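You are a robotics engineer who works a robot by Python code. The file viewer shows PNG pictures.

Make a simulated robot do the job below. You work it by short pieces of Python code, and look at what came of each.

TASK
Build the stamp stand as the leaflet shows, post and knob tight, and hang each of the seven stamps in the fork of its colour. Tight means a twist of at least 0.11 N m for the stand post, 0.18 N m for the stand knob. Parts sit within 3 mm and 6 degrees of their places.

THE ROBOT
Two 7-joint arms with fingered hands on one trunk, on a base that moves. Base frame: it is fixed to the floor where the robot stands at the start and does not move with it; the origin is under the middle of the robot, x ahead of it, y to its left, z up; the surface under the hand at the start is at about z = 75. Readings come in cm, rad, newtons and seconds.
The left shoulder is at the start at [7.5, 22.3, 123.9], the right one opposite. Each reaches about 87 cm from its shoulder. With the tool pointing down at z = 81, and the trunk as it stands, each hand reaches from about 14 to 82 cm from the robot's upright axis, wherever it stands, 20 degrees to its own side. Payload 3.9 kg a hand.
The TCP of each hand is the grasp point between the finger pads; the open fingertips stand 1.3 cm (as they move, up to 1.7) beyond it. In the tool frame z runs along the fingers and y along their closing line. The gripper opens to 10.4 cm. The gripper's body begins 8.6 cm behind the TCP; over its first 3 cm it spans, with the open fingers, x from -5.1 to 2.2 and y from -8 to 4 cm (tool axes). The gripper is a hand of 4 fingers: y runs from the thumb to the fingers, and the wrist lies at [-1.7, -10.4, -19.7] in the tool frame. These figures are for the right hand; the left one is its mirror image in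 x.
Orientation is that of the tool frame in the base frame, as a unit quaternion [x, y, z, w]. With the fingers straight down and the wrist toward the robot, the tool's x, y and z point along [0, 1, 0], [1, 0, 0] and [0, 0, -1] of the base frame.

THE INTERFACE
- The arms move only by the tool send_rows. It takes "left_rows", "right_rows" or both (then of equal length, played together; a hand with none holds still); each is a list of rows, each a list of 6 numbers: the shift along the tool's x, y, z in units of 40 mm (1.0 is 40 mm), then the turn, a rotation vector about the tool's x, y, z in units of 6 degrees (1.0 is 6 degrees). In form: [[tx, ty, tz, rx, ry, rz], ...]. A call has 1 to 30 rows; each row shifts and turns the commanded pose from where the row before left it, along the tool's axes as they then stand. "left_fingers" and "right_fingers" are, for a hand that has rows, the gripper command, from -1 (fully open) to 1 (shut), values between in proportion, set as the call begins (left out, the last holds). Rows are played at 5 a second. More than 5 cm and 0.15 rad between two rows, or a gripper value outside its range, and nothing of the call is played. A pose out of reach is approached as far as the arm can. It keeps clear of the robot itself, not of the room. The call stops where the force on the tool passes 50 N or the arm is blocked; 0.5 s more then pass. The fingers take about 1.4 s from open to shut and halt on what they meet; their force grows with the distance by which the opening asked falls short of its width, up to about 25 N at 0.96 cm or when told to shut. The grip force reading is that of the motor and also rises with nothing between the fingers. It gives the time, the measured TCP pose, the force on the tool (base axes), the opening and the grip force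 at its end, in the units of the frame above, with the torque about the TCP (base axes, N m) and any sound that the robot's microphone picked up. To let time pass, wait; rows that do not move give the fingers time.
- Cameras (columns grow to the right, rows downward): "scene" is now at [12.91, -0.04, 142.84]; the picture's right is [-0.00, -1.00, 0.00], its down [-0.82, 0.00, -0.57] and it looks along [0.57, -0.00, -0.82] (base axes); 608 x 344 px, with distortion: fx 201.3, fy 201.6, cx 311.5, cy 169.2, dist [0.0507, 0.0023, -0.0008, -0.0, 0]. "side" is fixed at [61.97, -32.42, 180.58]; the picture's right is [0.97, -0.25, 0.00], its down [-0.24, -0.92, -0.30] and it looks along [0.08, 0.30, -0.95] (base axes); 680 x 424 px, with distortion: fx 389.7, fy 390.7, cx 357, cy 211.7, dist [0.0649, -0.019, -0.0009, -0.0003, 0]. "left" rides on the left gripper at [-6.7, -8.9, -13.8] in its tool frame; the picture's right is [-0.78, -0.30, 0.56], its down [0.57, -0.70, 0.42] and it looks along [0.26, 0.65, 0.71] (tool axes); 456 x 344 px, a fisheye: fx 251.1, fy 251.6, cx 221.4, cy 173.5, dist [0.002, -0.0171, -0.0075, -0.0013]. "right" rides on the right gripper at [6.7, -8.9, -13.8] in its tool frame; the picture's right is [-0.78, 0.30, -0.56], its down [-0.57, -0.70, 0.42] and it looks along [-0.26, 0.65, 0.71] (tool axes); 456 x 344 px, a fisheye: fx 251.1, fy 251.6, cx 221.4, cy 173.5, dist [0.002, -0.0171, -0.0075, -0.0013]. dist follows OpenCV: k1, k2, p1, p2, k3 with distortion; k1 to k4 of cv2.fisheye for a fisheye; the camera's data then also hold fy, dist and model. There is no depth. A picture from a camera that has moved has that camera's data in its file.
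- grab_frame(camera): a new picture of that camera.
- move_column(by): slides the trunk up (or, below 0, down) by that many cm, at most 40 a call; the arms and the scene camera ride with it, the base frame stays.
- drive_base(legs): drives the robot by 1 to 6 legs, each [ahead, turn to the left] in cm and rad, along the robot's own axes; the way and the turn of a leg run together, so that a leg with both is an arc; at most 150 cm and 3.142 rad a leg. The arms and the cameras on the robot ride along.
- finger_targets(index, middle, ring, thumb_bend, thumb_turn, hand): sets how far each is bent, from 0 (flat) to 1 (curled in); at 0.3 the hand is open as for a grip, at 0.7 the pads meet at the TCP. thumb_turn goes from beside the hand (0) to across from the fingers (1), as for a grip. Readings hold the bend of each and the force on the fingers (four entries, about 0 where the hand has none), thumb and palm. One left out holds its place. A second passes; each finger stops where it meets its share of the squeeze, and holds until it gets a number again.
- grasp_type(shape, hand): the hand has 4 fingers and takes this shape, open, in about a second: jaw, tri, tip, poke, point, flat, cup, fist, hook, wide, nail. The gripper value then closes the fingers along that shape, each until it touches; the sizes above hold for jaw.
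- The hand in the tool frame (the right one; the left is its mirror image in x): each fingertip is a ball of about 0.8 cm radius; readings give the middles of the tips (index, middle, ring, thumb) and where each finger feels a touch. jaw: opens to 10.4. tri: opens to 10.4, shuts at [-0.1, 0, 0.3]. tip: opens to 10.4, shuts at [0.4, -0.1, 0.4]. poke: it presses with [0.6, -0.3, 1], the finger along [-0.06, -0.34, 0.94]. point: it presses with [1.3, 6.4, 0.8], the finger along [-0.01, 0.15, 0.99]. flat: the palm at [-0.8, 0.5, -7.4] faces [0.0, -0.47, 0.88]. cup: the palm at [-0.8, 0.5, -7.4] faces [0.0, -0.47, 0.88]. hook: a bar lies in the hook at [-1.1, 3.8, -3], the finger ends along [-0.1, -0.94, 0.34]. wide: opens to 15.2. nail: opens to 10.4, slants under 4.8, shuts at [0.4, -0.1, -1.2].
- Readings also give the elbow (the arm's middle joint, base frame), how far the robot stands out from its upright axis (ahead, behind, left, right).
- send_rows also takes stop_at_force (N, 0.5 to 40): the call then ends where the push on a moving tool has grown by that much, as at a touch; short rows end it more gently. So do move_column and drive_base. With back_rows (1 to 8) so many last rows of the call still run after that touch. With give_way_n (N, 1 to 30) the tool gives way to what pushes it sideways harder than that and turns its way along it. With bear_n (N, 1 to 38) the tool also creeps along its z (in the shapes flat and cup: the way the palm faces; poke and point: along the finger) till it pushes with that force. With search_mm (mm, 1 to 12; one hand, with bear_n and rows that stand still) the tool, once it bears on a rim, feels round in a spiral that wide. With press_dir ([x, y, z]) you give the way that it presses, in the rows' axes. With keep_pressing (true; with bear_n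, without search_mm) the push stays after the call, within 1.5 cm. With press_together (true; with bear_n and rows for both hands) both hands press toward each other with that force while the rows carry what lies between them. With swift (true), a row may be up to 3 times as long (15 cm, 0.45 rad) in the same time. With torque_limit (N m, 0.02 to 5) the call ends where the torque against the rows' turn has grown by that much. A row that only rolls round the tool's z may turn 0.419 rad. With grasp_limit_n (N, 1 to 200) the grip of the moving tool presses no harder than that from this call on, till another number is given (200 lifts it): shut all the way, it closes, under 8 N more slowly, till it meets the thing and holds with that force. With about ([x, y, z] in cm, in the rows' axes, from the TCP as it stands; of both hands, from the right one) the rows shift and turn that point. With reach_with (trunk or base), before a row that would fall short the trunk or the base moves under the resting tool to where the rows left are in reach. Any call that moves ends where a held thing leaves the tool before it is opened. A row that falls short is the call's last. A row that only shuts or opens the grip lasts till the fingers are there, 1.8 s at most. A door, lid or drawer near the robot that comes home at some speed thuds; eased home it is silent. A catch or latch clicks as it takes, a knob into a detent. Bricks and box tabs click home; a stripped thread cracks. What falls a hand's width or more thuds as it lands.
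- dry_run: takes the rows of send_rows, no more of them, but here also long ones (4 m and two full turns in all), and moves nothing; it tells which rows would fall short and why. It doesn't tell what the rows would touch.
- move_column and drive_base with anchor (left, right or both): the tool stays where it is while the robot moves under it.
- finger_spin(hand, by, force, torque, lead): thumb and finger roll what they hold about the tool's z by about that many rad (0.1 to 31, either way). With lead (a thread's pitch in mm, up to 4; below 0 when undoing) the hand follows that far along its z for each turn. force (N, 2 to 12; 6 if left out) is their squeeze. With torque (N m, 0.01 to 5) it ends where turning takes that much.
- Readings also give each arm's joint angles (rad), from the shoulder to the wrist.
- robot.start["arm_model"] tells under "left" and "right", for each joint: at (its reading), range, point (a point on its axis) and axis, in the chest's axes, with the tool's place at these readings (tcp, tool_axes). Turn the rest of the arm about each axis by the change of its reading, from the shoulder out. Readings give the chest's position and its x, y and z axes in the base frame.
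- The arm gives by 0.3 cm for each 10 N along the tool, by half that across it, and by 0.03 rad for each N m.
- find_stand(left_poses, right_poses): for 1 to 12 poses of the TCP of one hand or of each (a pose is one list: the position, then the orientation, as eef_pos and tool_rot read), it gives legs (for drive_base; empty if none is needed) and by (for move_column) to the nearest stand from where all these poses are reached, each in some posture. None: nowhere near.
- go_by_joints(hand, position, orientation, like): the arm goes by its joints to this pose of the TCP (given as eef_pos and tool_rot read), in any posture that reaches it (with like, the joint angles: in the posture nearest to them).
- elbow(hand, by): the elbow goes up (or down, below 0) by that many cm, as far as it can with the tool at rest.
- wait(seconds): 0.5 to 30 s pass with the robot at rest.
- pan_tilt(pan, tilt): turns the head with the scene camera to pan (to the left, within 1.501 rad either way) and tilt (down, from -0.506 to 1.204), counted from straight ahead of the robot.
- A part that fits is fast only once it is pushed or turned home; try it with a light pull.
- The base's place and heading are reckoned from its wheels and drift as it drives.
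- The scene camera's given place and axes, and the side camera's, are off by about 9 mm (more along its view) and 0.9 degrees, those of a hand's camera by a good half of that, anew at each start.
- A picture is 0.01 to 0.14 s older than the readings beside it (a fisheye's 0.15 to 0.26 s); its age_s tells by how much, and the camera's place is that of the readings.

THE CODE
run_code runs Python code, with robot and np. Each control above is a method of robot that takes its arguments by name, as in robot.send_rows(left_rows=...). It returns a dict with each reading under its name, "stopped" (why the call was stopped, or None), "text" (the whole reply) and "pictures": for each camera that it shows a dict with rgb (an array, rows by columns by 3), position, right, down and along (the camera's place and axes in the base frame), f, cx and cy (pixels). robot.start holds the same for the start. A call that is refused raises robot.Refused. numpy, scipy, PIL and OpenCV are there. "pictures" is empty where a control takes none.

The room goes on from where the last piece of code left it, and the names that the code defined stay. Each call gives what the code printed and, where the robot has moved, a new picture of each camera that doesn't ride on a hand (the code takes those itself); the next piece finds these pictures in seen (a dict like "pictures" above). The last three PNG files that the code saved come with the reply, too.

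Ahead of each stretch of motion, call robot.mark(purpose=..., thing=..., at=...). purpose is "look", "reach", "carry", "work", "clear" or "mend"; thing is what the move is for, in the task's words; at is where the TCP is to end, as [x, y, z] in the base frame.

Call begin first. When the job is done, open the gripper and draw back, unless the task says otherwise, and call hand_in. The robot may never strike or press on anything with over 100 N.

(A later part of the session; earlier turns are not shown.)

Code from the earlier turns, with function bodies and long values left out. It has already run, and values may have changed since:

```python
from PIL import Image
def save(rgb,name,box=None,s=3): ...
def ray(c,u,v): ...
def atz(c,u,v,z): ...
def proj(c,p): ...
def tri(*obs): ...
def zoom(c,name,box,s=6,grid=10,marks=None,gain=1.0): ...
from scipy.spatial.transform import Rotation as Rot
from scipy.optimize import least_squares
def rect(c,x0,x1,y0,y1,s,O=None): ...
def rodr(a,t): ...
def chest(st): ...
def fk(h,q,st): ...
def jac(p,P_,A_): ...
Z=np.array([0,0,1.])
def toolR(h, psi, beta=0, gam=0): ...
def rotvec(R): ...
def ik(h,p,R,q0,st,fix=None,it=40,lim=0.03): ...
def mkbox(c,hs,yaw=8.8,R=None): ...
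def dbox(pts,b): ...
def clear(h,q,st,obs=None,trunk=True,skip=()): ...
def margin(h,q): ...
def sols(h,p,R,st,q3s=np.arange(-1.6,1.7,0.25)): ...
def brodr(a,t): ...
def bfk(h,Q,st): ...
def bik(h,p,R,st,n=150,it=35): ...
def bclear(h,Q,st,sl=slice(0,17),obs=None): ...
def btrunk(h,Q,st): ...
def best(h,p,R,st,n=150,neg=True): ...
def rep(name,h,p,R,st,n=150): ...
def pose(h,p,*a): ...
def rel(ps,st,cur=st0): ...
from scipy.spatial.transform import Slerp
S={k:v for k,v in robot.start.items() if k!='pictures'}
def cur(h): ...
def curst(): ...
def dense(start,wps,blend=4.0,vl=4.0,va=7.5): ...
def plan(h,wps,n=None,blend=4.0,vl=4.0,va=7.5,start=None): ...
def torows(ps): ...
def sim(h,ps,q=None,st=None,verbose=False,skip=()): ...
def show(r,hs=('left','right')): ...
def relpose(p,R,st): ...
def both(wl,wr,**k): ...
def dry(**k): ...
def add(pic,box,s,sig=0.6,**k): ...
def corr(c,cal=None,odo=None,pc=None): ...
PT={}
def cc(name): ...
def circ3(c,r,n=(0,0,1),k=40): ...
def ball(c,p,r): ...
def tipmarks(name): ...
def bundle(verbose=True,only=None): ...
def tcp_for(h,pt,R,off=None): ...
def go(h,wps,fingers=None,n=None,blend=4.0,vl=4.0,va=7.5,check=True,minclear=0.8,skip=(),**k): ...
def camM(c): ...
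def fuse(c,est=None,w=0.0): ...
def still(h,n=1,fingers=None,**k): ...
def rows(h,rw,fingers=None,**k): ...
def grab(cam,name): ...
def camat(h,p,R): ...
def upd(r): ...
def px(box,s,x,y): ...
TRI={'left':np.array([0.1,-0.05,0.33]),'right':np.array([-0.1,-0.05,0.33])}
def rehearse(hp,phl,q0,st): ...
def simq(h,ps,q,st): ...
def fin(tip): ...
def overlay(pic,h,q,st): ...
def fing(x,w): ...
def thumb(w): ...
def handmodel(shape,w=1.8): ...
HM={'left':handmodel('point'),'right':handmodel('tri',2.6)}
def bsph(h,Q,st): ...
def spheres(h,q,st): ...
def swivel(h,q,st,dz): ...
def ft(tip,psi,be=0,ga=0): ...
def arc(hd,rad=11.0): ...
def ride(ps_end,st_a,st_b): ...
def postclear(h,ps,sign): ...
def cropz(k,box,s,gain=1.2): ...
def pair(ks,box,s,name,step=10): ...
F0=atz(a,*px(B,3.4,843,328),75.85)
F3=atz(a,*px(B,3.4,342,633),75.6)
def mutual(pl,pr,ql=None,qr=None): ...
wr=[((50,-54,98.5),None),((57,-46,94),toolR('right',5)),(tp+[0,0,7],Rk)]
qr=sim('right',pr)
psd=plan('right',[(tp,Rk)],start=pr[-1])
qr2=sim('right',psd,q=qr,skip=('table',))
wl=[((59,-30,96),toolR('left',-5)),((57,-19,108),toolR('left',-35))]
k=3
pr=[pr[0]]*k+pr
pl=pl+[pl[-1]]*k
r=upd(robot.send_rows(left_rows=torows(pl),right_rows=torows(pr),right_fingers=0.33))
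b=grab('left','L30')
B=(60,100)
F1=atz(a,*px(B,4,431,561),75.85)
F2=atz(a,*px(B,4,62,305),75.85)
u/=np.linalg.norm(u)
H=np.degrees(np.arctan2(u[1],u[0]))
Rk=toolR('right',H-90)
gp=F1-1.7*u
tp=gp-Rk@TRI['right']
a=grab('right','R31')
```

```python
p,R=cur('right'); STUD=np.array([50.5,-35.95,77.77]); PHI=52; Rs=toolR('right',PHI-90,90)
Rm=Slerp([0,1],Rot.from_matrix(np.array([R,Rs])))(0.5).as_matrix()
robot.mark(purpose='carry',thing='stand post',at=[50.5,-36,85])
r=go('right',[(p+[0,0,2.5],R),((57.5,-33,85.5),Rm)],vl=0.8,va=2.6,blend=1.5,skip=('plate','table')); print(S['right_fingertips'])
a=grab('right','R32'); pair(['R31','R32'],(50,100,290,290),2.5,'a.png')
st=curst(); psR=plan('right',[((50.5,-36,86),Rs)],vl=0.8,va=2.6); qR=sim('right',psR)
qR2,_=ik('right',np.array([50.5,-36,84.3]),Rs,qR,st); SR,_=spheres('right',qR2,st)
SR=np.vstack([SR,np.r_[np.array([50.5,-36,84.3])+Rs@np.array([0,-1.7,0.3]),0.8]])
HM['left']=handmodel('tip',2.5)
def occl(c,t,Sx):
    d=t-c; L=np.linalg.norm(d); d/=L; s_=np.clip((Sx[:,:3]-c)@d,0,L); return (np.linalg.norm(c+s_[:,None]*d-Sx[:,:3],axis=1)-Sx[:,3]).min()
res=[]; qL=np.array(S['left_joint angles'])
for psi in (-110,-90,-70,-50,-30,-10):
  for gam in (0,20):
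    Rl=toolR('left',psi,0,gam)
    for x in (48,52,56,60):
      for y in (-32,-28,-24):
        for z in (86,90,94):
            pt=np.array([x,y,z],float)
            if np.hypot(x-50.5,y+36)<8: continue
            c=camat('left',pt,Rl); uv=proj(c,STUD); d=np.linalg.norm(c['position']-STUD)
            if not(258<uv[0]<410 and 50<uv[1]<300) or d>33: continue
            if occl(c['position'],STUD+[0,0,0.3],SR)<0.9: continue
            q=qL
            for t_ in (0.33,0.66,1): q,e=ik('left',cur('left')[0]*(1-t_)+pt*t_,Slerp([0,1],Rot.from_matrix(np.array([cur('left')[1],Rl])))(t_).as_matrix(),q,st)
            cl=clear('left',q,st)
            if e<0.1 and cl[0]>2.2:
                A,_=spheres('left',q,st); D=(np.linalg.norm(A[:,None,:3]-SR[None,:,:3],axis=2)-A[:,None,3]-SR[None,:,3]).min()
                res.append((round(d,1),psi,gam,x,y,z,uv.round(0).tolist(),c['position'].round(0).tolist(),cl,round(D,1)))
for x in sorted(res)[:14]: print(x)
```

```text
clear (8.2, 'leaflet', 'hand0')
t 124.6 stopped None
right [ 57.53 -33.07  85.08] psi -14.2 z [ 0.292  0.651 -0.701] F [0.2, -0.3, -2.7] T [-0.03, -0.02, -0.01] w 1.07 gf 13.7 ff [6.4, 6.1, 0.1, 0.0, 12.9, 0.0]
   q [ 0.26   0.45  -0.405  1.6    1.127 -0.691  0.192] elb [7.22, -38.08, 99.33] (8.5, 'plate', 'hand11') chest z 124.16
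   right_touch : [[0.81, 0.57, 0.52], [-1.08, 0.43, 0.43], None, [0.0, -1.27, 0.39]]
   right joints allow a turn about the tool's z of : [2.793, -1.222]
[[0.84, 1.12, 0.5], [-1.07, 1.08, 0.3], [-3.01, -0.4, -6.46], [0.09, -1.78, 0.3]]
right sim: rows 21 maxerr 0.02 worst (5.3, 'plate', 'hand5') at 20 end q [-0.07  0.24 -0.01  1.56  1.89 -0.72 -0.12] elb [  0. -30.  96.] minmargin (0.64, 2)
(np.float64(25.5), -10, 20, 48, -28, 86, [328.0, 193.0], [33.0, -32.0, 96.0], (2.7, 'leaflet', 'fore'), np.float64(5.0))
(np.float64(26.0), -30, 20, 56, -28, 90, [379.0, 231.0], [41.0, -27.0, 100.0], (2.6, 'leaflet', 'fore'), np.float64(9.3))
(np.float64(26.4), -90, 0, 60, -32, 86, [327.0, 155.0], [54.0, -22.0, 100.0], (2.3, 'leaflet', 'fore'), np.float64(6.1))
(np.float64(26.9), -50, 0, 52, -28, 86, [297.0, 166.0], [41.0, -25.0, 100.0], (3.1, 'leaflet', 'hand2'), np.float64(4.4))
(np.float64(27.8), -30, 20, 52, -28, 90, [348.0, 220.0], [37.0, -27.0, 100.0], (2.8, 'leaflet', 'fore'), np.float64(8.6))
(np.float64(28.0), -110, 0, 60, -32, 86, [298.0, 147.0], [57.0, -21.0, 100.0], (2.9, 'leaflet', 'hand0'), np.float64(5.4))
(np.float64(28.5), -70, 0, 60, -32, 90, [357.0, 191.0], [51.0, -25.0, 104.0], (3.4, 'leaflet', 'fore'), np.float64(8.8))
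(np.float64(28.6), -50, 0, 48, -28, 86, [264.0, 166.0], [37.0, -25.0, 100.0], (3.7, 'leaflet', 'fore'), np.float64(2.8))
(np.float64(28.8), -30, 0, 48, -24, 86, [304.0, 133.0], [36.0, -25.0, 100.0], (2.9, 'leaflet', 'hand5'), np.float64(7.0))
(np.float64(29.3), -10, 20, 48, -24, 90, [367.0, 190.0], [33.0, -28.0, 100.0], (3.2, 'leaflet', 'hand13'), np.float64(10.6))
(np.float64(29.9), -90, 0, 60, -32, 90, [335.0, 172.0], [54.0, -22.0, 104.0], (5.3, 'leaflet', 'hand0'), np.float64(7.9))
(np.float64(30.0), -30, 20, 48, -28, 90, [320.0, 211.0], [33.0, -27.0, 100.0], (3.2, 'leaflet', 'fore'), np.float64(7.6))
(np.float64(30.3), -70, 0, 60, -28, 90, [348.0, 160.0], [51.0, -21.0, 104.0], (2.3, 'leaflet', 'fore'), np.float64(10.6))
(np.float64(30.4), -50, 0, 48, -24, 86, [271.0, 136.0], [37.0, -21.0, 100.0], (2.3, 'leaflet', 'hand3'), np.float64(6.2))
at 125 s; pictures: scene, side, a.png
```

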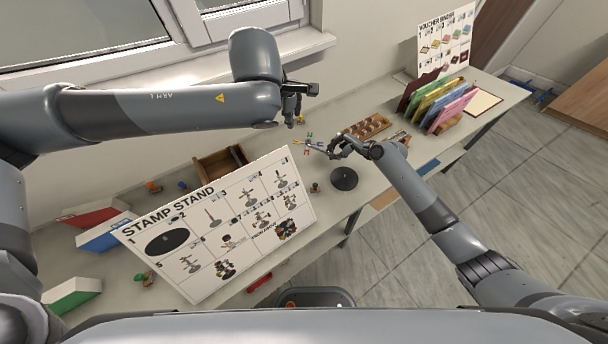

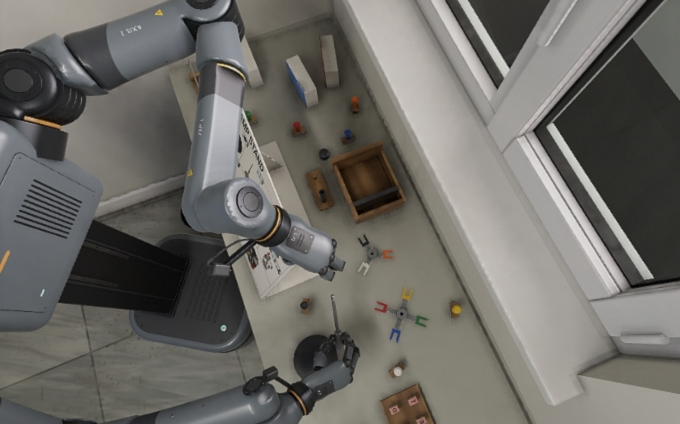

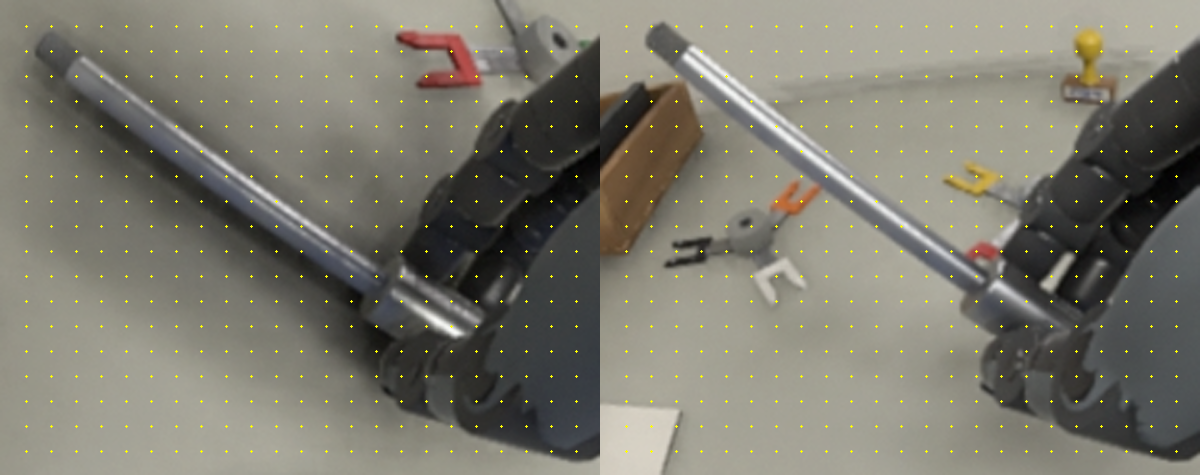

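```python
r=upd(robot.grasp_type(shape='tip',hand='left'))
pr=plan('right',[((50.4,-36.1,85.6),Rs)],vl=0.8,va=2.6); n=len(pr)-1
pl=plan('left',[((61,-29,101),toolR('left',-60)),((60,-32,90.5),toolR('left',-72))],n=n-7); pl=[pl[0]]*7+pl
sim('left',pl); mutual(pl,pr)
# post against left hand
w=99; q=np.array(S['left_joint angles'])
for a_,b_ in zip(pl,pr):
    q,_=ik('left',*a_,q,st); A,_=spheres('left',q,st); A=np.vstack([A,np.r_[a_[0],3]]); pts=np.array([b_[0]+b_[1]@np.array([d,0,0.4]) for d in np.linspace(0,12.7,8)])
    w=min(w,(np.linalg.norm(A[:,None,:3]-pts[None],axis=2)-A[:,None,3]).min())
print('post-left',w); assert w>2
robot.mark(purpose='carry',thing='stand post',at=[50.4,-36.1,85.6])
r=upd(robot.send_rows(left_rows=torows(pl),right_rows=torows(pr),left_fingers=0.4)); show(r); print(S['right_fingertips'])
a=grab('right','R33'); b=grab('left','L33'); grab('scene','C33'); grab('side','S33')
zoom(a,'a.png',(40,80,340,344),3.7,gain=1.2)
zoom(b,'b.png',(200,60,440,290),4.6,marks=proj(b,[STUD+[0,0,z] for z in range(0,22,3)]),gain=1.3)
```

```text
left sim: rows 21 maxerr 0.01 worst (3.9, 'leaflet', 'fore') at 20 end q [ 1.18  0.62 -1.41  1.54  1.   -0.73  0.53] elb [ 51.  12. 118.] minmargin (0.28, 4)
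mutual (8.4, 21, 'hand17', 'hand14')
post-left 5.508325438485027
t 130.3 stopped None
left [ 60.09 -32.21  90.48] psi -71.6 z [-0.001  0.004 -1.   ] F [0.1, 0.0, -0.4] T [0.0, 0.03, 0.02] w 3.06 gf 0.0 ff [0.0, 0.0, 0.0, 0.0, 0.0, 0.0]
   q [ 1.178  0.607 -1.389  1.524  0.997 -0.745  0.527] elb [50.88, 11.63, 117.23] (4.1, 'leaflet', 'fore') chest z 124.27
right [ 50.42 -35.98  85.64] psi -38.1 z [0.617 0.787 0.003] F [-0.1, 0.7, -2.9] T [0.02, 0.02, -0.01] w 1.08 gf 13.7 ff [6.8, 6.7, 0.0, 0.0, 13.7, 0.0]
   q [-0.063  0.223 -0.002  1.543  1.894 -0.735 -0.127] elb [0.46, -29.77, 95.78] (5.0, 'plate', 'hand5') chest z 124.27
   right_touch : [[0.87, 0.53, 0.56], [-1.08, 0.45, 0.43], None, [-0.06, -1.19, 0.44]]
   left joints allow a turn about the tool's z of : [1.047, -2.094]
   right joints allow a turn about the tool's z of : [2.793, -1.047]
[[0.84, 1.12, 0.5], [-1.07, 1.08, 0.3], [-3.01, -0.4, -6.46], [0.09, -1.78, 0.3]]
at 130 s; pictures: scene, side, a.png, b.png
```

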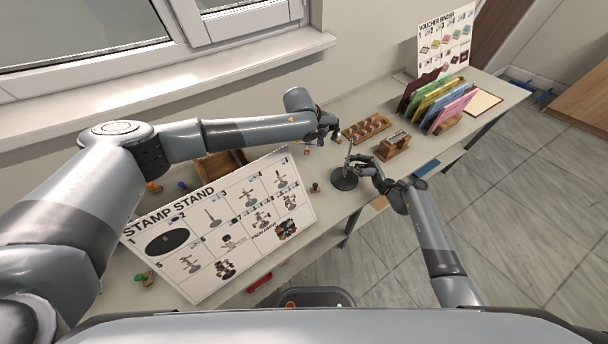

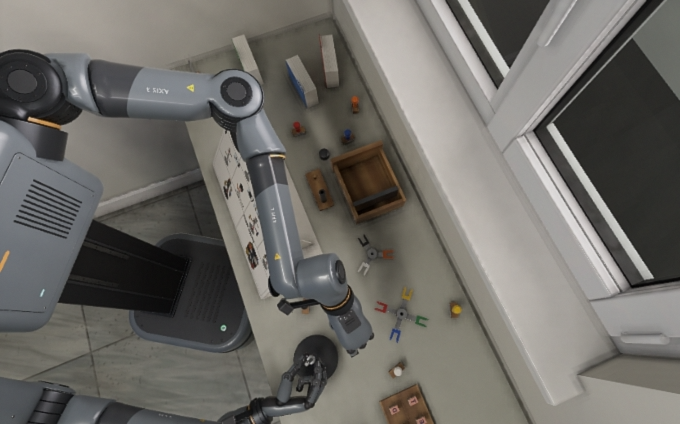

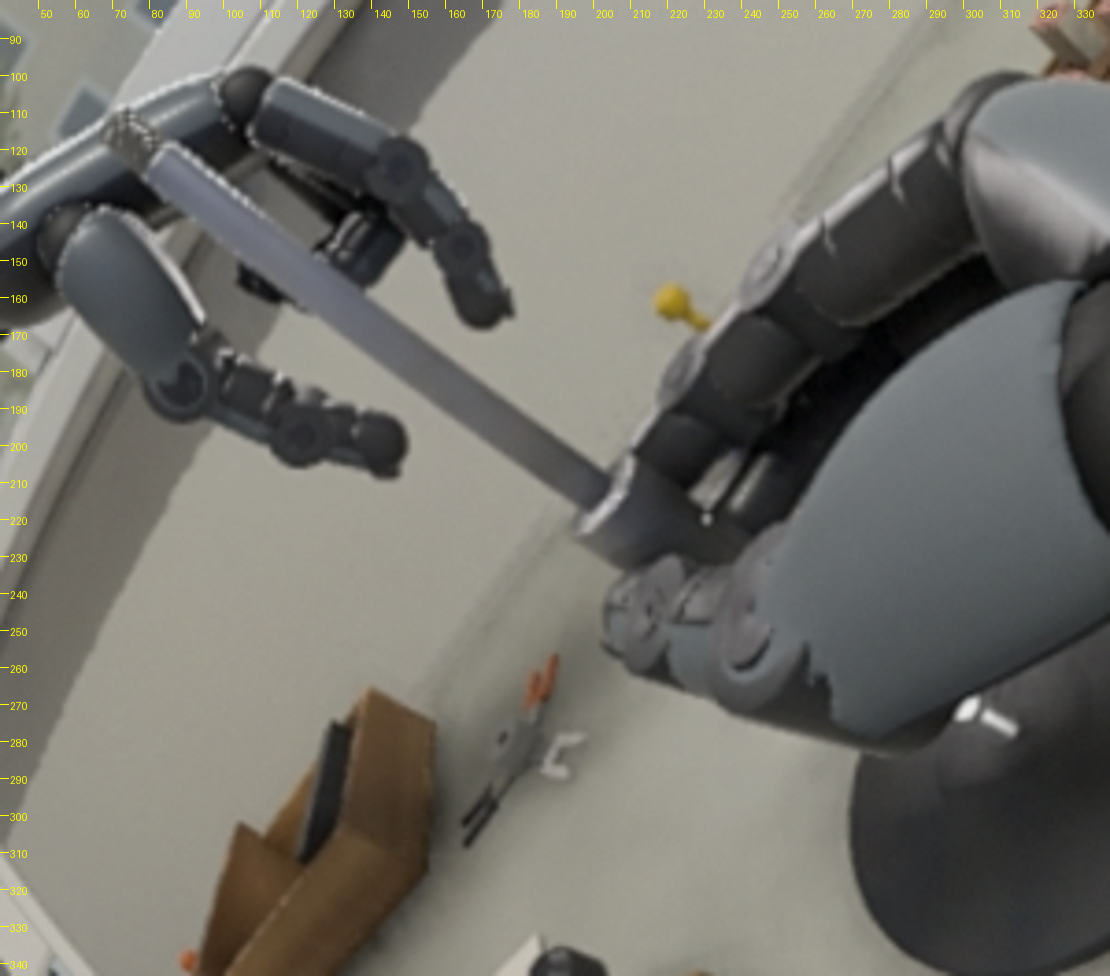

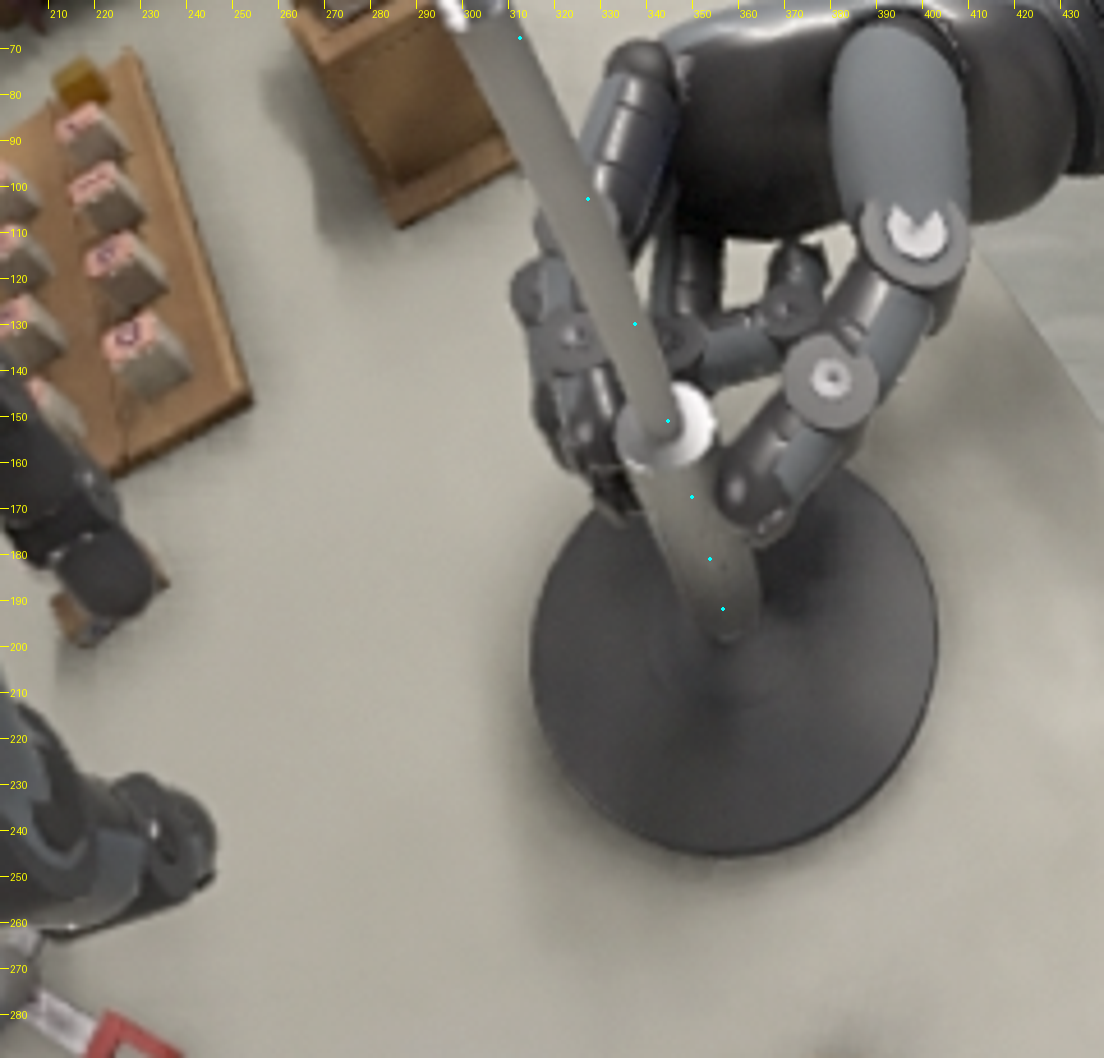

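```python
from scipy.ndimage import map_coordinates,gaussian_filter1d
def edge_along(c,uv,n,half=3.0,sign=0,ch=None):
    img=c['rgb'].astype(float); ts=np.arange(-half-1,half+1.01,0.2); out=[]
    for p_,n_ in zip(uv,n):
        t_=np.array([-n_[1],n_[0]]); prof=0
        for o in (-0.7,0,0.7):
            xy=p_+o*t_+ts[:,None]*n_
            prof=prof+np.stack([map_coordinates(img[...,k],[xy[:,1],xy[:,0]],order=1,mode='nearest') for k in range(3)],1)/3
        g=gaussian_filter1d(prof,3,axis=0,order=1)*5
        g=np.linalg.norm(g,axis=1)/1.73 if sign==0 else sign*g.mean(1)
        g[:5]=0;g[-5:]=0; i=g.argmax()
        d=0.5*(g[i-1]-g[i+1])/(g[i-1]-2*g[i]+g[i+1]-1e-9) if 5<i<len(g)-6 else 0
        out.append((*(p_+(ts[i]+0.2*d)*n_),g[i] if 5<i<len(g)-6 else 0))
    return np.array(out)
def fitcircle(c,ctr,r,angs,fixr=False,sign=0,half=3,thr=6,its=2):
    x=np.r_[ctr[:2],r]; z=ctr[2]; an=np.radians(angs); D=np.stack([np.cos(an),np.sin(an),0*an],1)
    for it in range(its):
        C_=np.r_[x[:2],z]; uv=proj(c,C_+x[2]*D); T_=proj(c,C_+x[2]*(D+0.01*np.cross(Z,D)))-uv; n=np.stack([T_[:,1],-T_[:,0]],1); n/=np.linalg.norm(n,axis=1)[:,None]
        n*=np.sign(np.sum(n*(proj(c,C_+1.05*x[2]*D)-uv),1))[:,None]
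        E=edge_along(c,uv,n,half,sign); E=E[E[:,2]>thr]; W=np.array([atz(c,e[0],e[1],z) for e in E])
        f=lambda y: np.linalg.norm(W[:,:2]-y[:2],axis=1)-(r if fixr else y[2])
        s_=least_squares(f,x,loss='soft_l1',f_scale=0.04); x=s_.x
    return x,E,float(np.median(np.abs(s_.fun)))
a=cc('R33'); b=cc('L33')
xL,EL,e=fitcircle(b,np.r_[STUD[:2],75.3],6.0,np.arange(0,215,4),sign=1); print('plate L',xL,e,len(EL))
xR,ER,e=fitcircle(a,np.r_[STUD[:2],75.3],xL[2],np.arange(75,200,3),fixr=True,sign=1); print('plate R',xR,e,len(ER))
print('stud R',atz(a,*px((40,80),3.7,967,709),77.77))
zoom(b,'a.png',(280,0,420,250),4.6,marks=EL[:,:2],gain=1.5)
zoom(a,'b.png',(260,230,400,344),8,marks=ER[:,:2],gain=1.6)
sh=tri((a,*px((40,80),3.7,604,497)),(b,*px((200,60),4.6,667,426))); print('shoulder',sh)
```

```text
plate L [ 50.43397854 -36.05627369   5.71172684] 0.018105890056461238 54
Traceback (most recent call last):
  File "code69", line 27, in <module>
    xR,ER,e=fitcircle(a,np.r_[STUD[:2],75.3],xL[2],np.arange(75,200,3),fixr=True,sign=1); print('plate R',xR,e,len(ER))
            ~~~~~~~~~^^^^^^^^^^^^^^^^^^^^^^^^^^^^^^^^^^^^^^^^^^^^^^^^^^^^^^^^^^^^^^^^^^^
  File "code69", line 23, in fitcircle
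    s_=least_squares(f,x,loss='soft_l1',f_scale=0.04); x=s_.x
  File "code69", line 22, in <lambda>
    f=lambda y: np.linalg.norm(W[:,:2]-y[:2],axis=1)-(r if fixr else y[2])
                               ~^^^^^^
IndexError: too many indices for array: array is 1-dimensional, but 2 were indexed
at 130 s; pictures: none, as the robot has not moved
```

```python
an=np.arange(0,360,15); print(list(zip(an,proj(a,circ:=np.r_[xL[:2],75.3]+5.71*np.stack([np.cos(np.radians(an)),np.sin(np.radians(an)),0*an],1)).round(0).tolist())))
print('stud R',atz(a,*px((40,80),3.7,967,709),77.77), proj(a,np.r_[xL[:2],77.77]))
zoom(b,'a.png',(280,0,420,250),4.6,marks=EL[:,:2],gain=1.5)
zoom(a,'b.png',(250,220,420,344),7,marks=np.vstack([proj(a,circ),proj(a,np.r_[xL[:2],77.77])]),gain=1.6)
sh=tri((a,*px((40,80),3.7,604,497)),(b,*px((200,60),4.6,667,426))); print('shoulder',sh)
```

```text
[(np.int64(0), [298.0, 242.0]), (np.int64(15), [289.0, 254.0]), (np.int64(30), [281.0, 266.0]), (np.int64(45), [276.0, 279.0]), (np.int64(60), [273.0, 292.0]), (np.int64(75), [273.0, 305.0]), (np.int64(90), [276.0, 318.0]), (np.int64(105), [282.0, 328.0]), (np.int64(120), [291.0, 336.0]), (np.int64(135), [304.0, 340.0]), (np.int64(150), [319.0, 340.0]), (np.int64(165), [335.0, 334.0]), (np.int64(180), [352.0, 323.0]), (np.int64(195), [366.0, 307.0]), (np.int64(210), [376.0, 289.0]), (np.int64(225), [381.0, 269.0]), (np.int64(240), [380.0, 252.0]), (np.int64(255), [375.0, 237.0]), (np.int64(270), [367.0, 227.0]), (np.int64(285), [356.0, 221.0]), (np.int64(300), [344.0, 219.0]), (np.int64(315), [332.0, 220.0]), (np.int64(330), [319.0, 225.0]), (np.int64(345), [308.0, 233.0])]
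stud R [ 50.27661075 -35.61991163  77.77      ] [303.89720277 266.18681774]
shoulder (array([ 50.50637071, -35.4300374 ,  87.25008549]), [0.13, 0.13])
at 130 s; pictures: a.png, b.png
```

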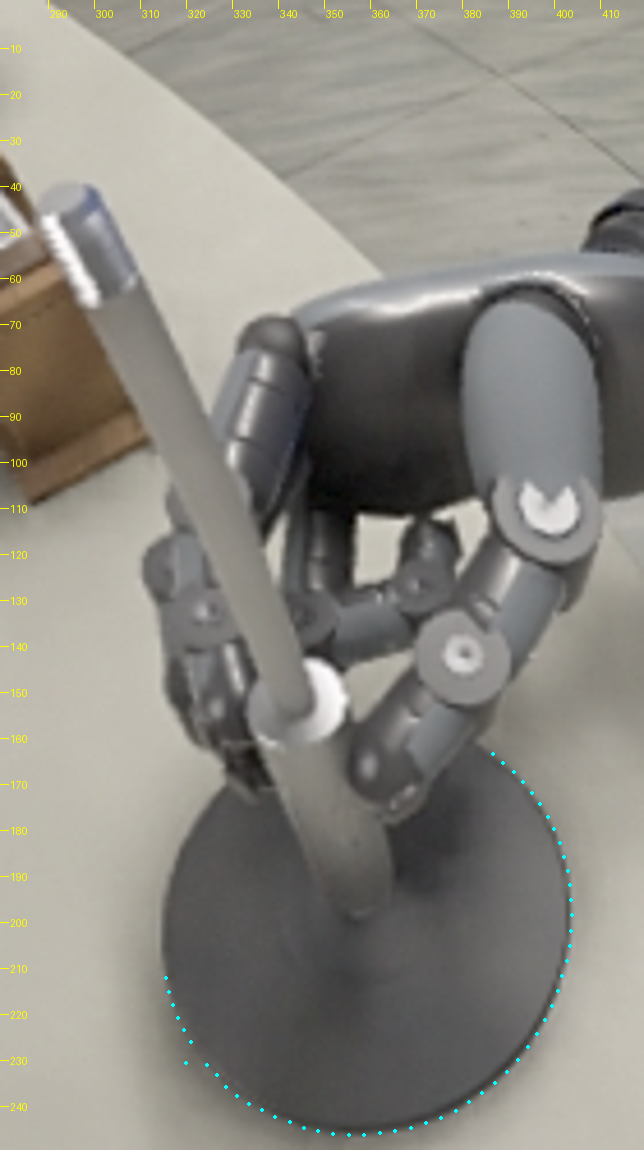

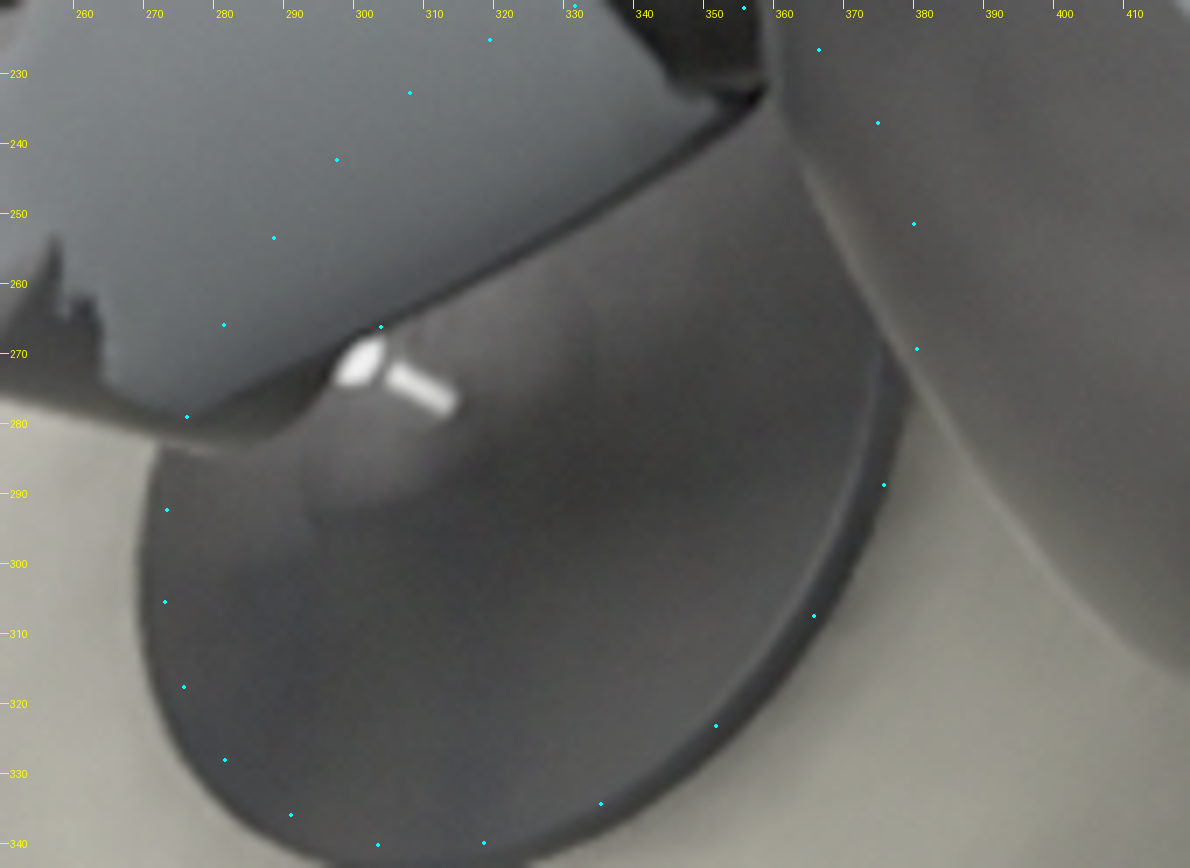

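```python
def midline(c,A,Bp,r,ts,half=3.0,thr=3):
    d=(Bp-A)/np.linalg.norm(Bp-A); out=[]; Es=[]
    for t in ts:
        X=A+t*d; v=X-c['position']; s_=np.cross(d,v); s_/=np.linalg.norm(s_)
        uv=proj(c,[X+r*s_,X-r*s_]); T_=proj(c,X+0.1*d)-proj(c,X); n=np.array([T_[1],-T_[0]]); n/=np.linalg.norm(n)
        E=edge_along(c,uv,np.array([n,n]),half)
        if E[:,2].min()>thr:
            r1=ray(c,*E[0,:2])[1]; r2=ray(c,*E[1,:2])[1]; m=r1+r2; out.append(np.r_[m/np.linalg.norm(m),np.linalg.norm(r1-r2)*np.linalg.norm(v),t]); Es+=[E[0,:2],E[1,:2]]
    return np.array(out),np.array(Es)
top=tri((a,*px((40,80),3.7,128,130)),(b,*px((280,0),4.6,72,203))); print('top',top)
def onray(c,uv,X): o,d=ray(c,*uv); return o+d*((X-o)@d)
shL=onray(b,px((200,60),4.6,667,426),sh[0]); tL=onray(b,px((280,0),4.6,72,203),top[0])
shR=onray(a,px((40,80),3.7,604,497),sh[0]); tR=onray(a,px((40,80),3.7,128,130),top[0])
mL,EL1=midline(b,shL,tL,0.35,np.arange(1.5,9.5,0.5)); mL2,EL2=midline(b,shL,tL,0.8,np.arange(-7.3,-4.5,0.4))
mR,ER1=midline(a,shR,tR,0.35,np.arange(1.0,9.3,0.4))
print(mL[:,3].round(2),mL2[:,3].round(2),mR[:,3].round(2))
zoom(b,'a.png',(280,20,400,220),5.5,marks=np.vstack([EL1,EL2]),gain=1.5); zoom(a,'b.png',(50,90,250,250),5.5,marks=ER1,gain=1.4)
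```

```text
top (array([ 50.78340113, -35.67940297,  97.69439891]), [0.09, 0.09])
[0.8  0.81 0.81 0.84 0.96 0.86 0.81 0.86 0.94 0.9  0.79 0.77 0.79 0.79
 0.79] [1.88 1.86 1.85 1.81 1.68] [0.78 0.77 0.78 0.78 0.78 0.78 0.78 0.78 0.78 0.77 0.77 0.91 0.84 0.84
 0.86 0.87 0.89 0.87 0.85 0.9 ]
at 130 s; pictures: a.png, b.png
```

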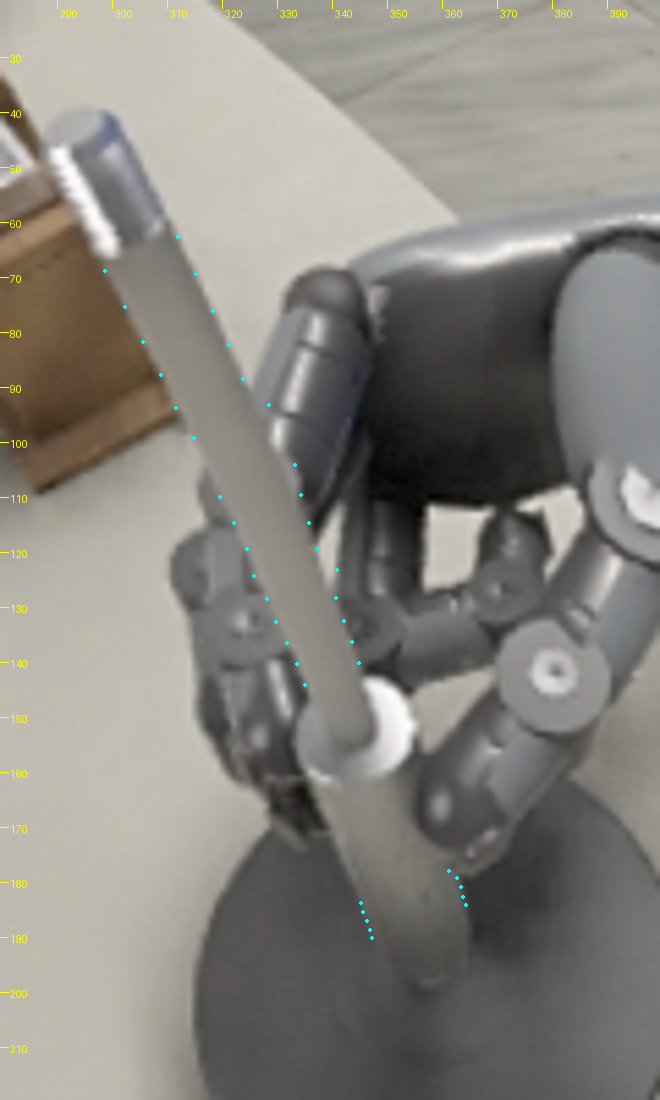

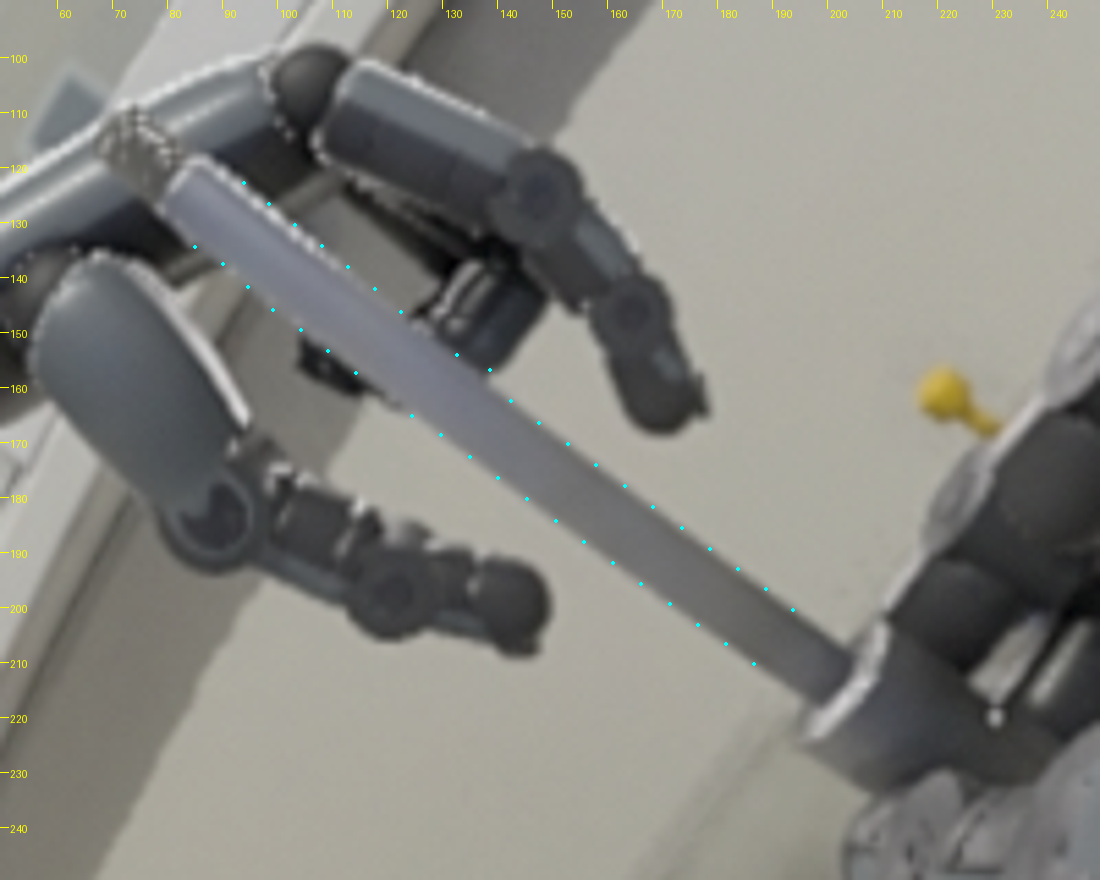

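```python
sL=np.r_[xL[:2],77.77]; sR=atz(a,*px((250,220),7,360,361),77.77); print(sL,sR)
def axisres(x):
    out=[]
    for c,s0,M,w in ((b,sL,mL[np.abs(mL[:,3]-0.8)<0.04],1),(b,sL,mL2[mL2[:,3]>1.75],0.7),(a,sR,mR[:11],1),(a,sR,mR[12:],0.4)):
        A=np.r_[s0[:2]+x[:2],79.5]; d=np.array([x[2],x[3],1]); d=d/np.linalg.norm(d)
        n=np.cross(d,A-c['position']); n/=np.linalg.norm(n)
        out+=list(w*(M[:,:3]@n)*20)
    return np.array(out)
s_=least_squares(axisres,np.zeros(4)); x=s_.x; print(x.round(3),np.degrees(x[2:]).round(2),np.abs(s_.fun).max().round(3))
A=np.r_[sL[:2]+x[:2],79.5]; d=np.array([x[2],x[3],1]); d/=np.linalg.norm(d)
for zb in (79.0,79.3,79.6):
    print(zb,proj(b,A+d*(zb-79.5)+np.array([0,0.9,0])),end=' ')
print('bottom arc seen at',px((280,0),4.6,357,916))
p,R=cur('right'); AR=np.r_[sR[:2]+x[:2],79.5]; print('axis at grip in tool',R.T@(AR+d*6.1-p),R.T@d)
zoom(b,'a.png',(325,160,395,225),14,marks=np.vstack([proj(b,circ3(A+d*-0.2,0.9,d,24)),proj(b,sL)]),gain=1.8)
```

```text
[ 50.43397854 -36.05627369  77.77      ] [ 50.27438024 -35.62770684  77.77      ]
[ 0.024  0.54   0.022 -0.028] [ 1.23 -1.62] 0.03
79.0 [359.45917868 198.83033122] 79.3 [359.14038314 197.78773437] 79.6 [358.81343109 196.72400838] bottom arc seen at (357.10869565217394, 198.63043478260872)
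axis at grip in tool [-0.04702641 -0.43662755  0.5730631 ] [ 0.99949865  0.0311286  -0.00578421]
at 130 s; pictures: a.png
```

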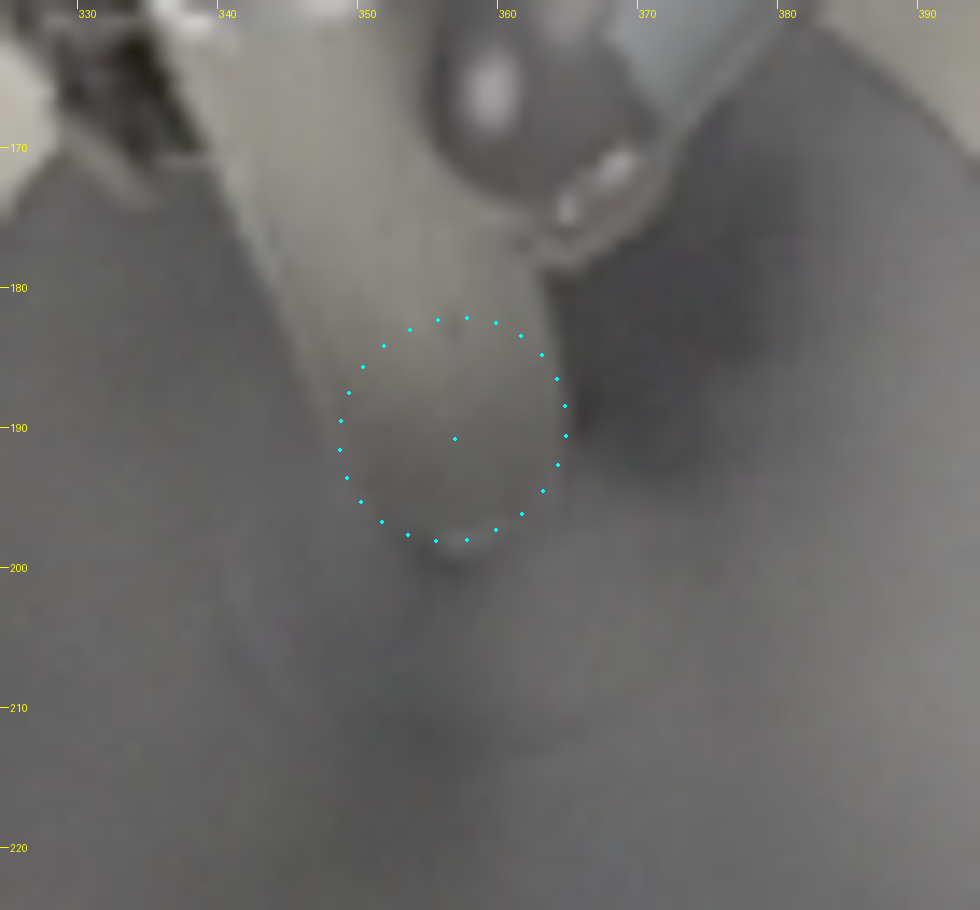

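```python
import inspect
cL=grab('left','L34'); cR=grab('right','R34'); cS=grab('side','S34')
Image.fromarray(cL['rgb']).resize((912,688),Image.BICUBIC).save('a.png')
Image.fromarray(cR['rgb']).resize((912,688),Image.BICUBIC).save('b.png')
Image.fromarray(cS['rgb']).resize((1360,848),Image.BICUBIC).save('c.png')
print(x,sL,sR,d)
print(cur('right'),cur('left'))
print({k:S[k] for k in S if 'right' in k})
```

```text
[ 0.02385454  0.54018726  0.02154078 -0.02819722] [ 50.43397854 -36.05627369  77.77      ] [ 50.27438024 -35.62770684  77.77      ] [ 0.02152723 -0.02817949  0.99937105]
(array([ 50.42, -35.98,  85.64]), array([[ 5.86406966e-04,  7.87298385e-01,  6.16571901e-01],
       [-4.43507794e-03, -6.16563895e-01,  7.87292381e-01],
       [ 9.99989993e-01, -3.19621818e-03,  3.13017234e-03]])) (array([ 60.09, -32.21,  90.48]), array([[ 9.48788375e-01,  3.15911712e-01, -6.40145313e-04],
       [ 3.15911712e-01, -9.48780373e-01,  3.94889640e-03],
       [ 6.40145313e-04, -3.94889640e-03, -9.99991998e-01]]))
{'right_eef_pos': [50.42, -35.98, 85.64], 'right_tool_rot': [0.635, 0.308, 0.636, -0.311], 'right_ft_force': [-0.1, 0.7, -2.9], 'right_wrist_torque': [0.02, 0.02, -0.01], 'right_grip_width': 1.08, 'right_grip_force': 13.7, 'right_shape': 'tri', 'right_bend': [0.68, 0.68, 1.0, 0.63, 1.0], 'right_finger forces': [6.8, 6.7, 0.0, 0.0, 13.7, 0.0], 'right_fingertips': [[0.84, 1.12, 0.5], [-1.07, 1.08, 0.3], [-3.01, -0.4, -6.46], [0.09, -1.78, 0.3]], 'right_joint angles': [-0.063, 0.223, -0.002, 1.543, 1.894, -0.735, -0.127], 'right_elbow': [0.46, -29.77, 95.78], "right joints allow a turn about the tool's z of": [2.793, -1.047], 'right_mean force': [-0.3, 0.01, 3.46], 'stopped in row 8 (right hand)': "the force on the tool changed by as much as was asked; the commanded pose now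 lies on the row's line, as far along as the tool got", 'right_touch': [[0.87, 0.53, 0.56], [-1.08, 0.45, 0.43], None, [-0.06, -1.19, 0.44]]}
at 130 s; pictures: a.png, b.png, c.png
```

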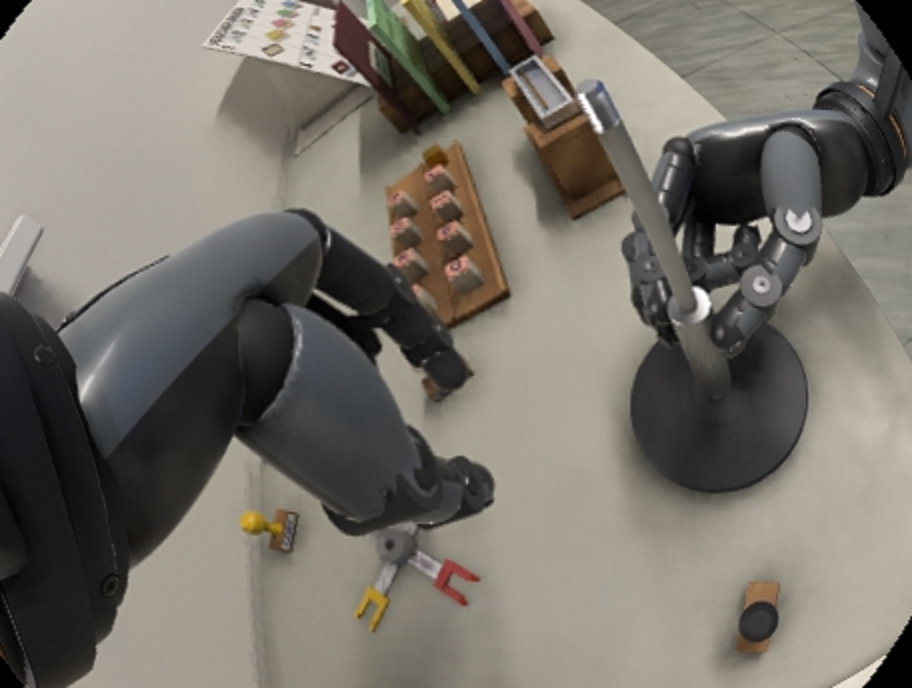

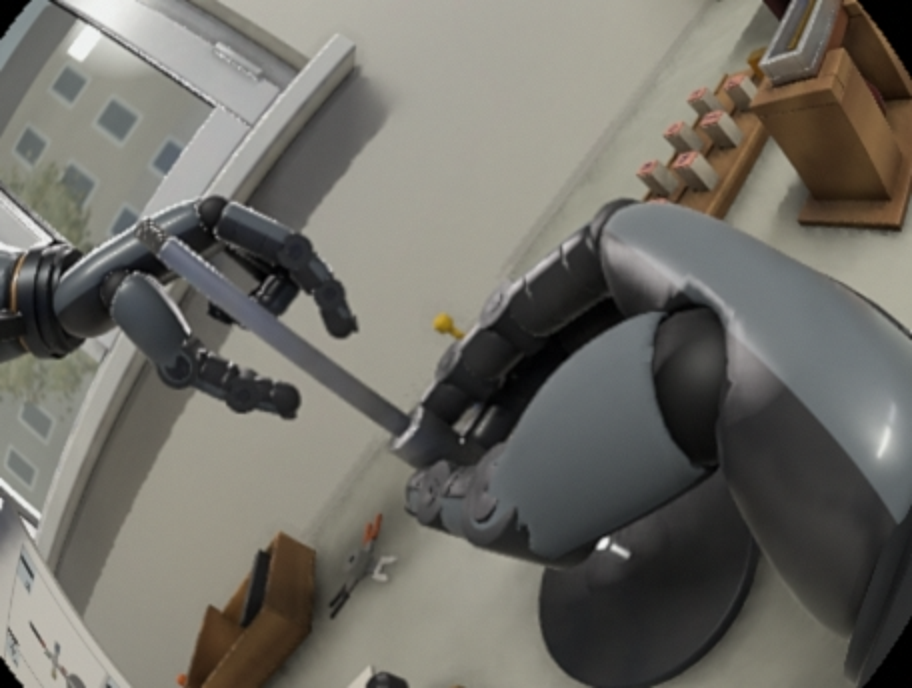

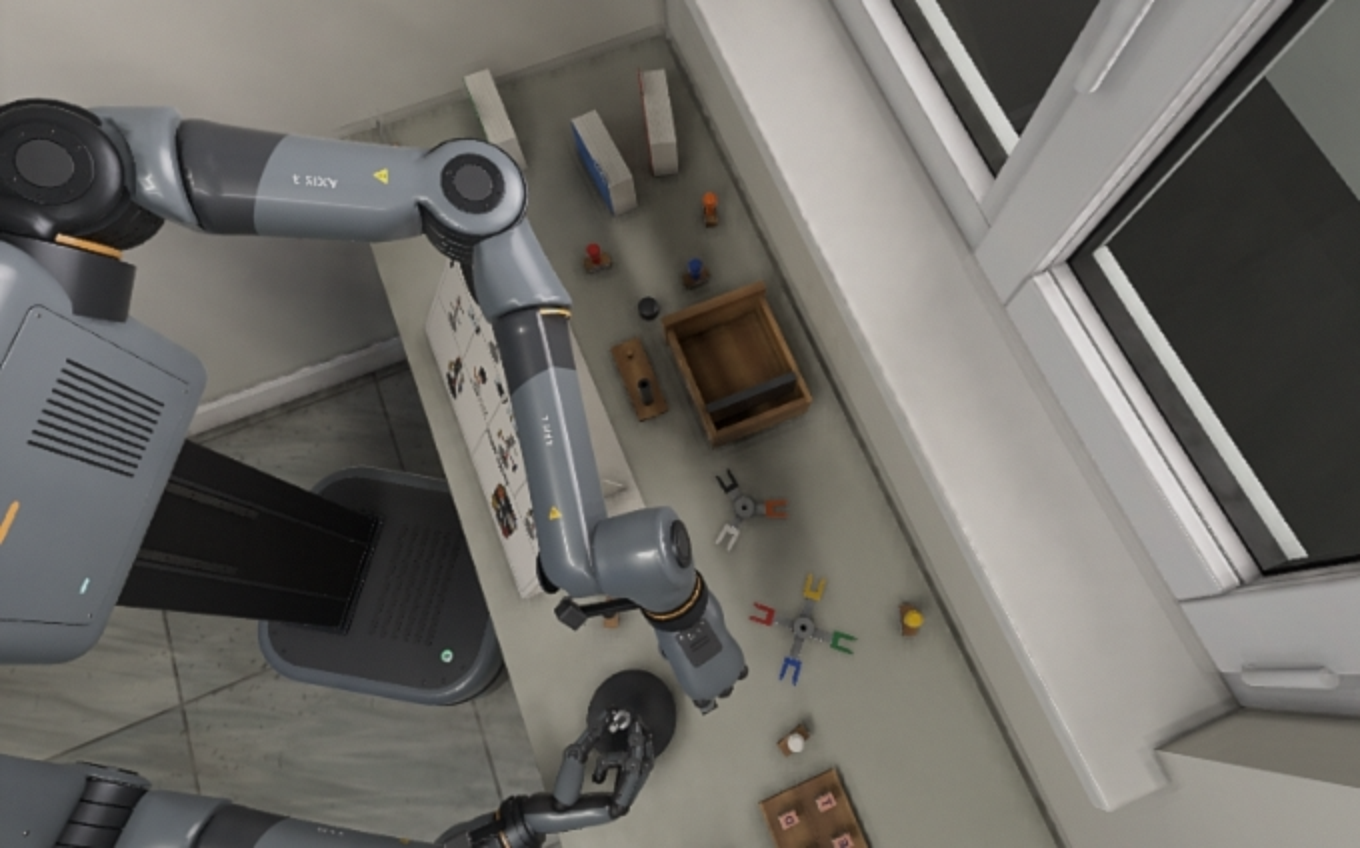

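```python
p,R=cur('right')
ax_p=p+R@np.array([0,-0.44,0.57]); dd=R@np.array([1,0.031,-0.006]); dd/=np.linalg.norm(dd)
low=ax_p+dd*(79.2-ax_p[2])/dd[2]
print(low,dd)
rv=np.cross(dd,Z); Q=Rot.from_rotvec(rv).as_matrix()
low2=np.array([sR[0],sR[1],78.2])
p2=low2+Q@(p-low); R2=Q@R
print(p2)
LOW_T=R.T@(low-p); D_T=R.T@dd
robot.mark(purpose='carry',thing='stand post',at=[float(v) for v in p2-[0,0,1.0]])
r=go('right',[(p2,R2)],vl=0.6,va=1.5,skip=('plate',),minclear=0.2)
cL=grab('left','L35'); cR=grab('right','R35')
uv=proj(cR,sR); print(uv); uvl=proj(cL,sL); print(uvl)
b=(int(uv[0])-30,int(uv[1])-30,int(uv[0])+30,int(uv[1])+30)
zoom(cR,'a.png',b,12,marks=[uv],gain=1.5)
b=(int(uvl[0])-30,int(uvl[1])-40,int(uvl[0])+30,int(uvl[1])+20)
zoom(cL,'b.png',b,12,marks=[uvl],gain=1.8)
```

```text
[ 50.28782084 -35.07776803  79.2       ] [ 0.02128262 -0.02825823  0.99937407]
[ 50.26922671 -36.34759383  84.66427336]
clear (3.9, 'table', 'wrist')
t 131.4 stopped None
right [ 50.28 -36.32  84.5 ] psi -38.2 z [ 0.618  0.786 -0.006] F [-0.7, -0.3, -1.2] T [-0.02, -0.01, -0.01] w 1.08 gf 14.0 ff [6.7, 6.7, 0.1, 0.1, 13.8, 0.0]
   q [-0.051  0.202  0.03   1.492  1.916 -0.771 -0.211] elb [1.0, -29.47, 95.93] (3.9, 'table', 'wrist') chest z 124.27
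   right_touch : [[0.8, 0.57, 0.46], [-1.07, 0.55, 0.37], None, [0.01, -1.19, 0.38]]
   right joints allow a turn about the tool's z of : [2.793, -0.873]
[287.4886474  271.17196787]
[355.72766292 189.6093968 ]
at 131 s; pictures: scene, side, a.png, b.png
```

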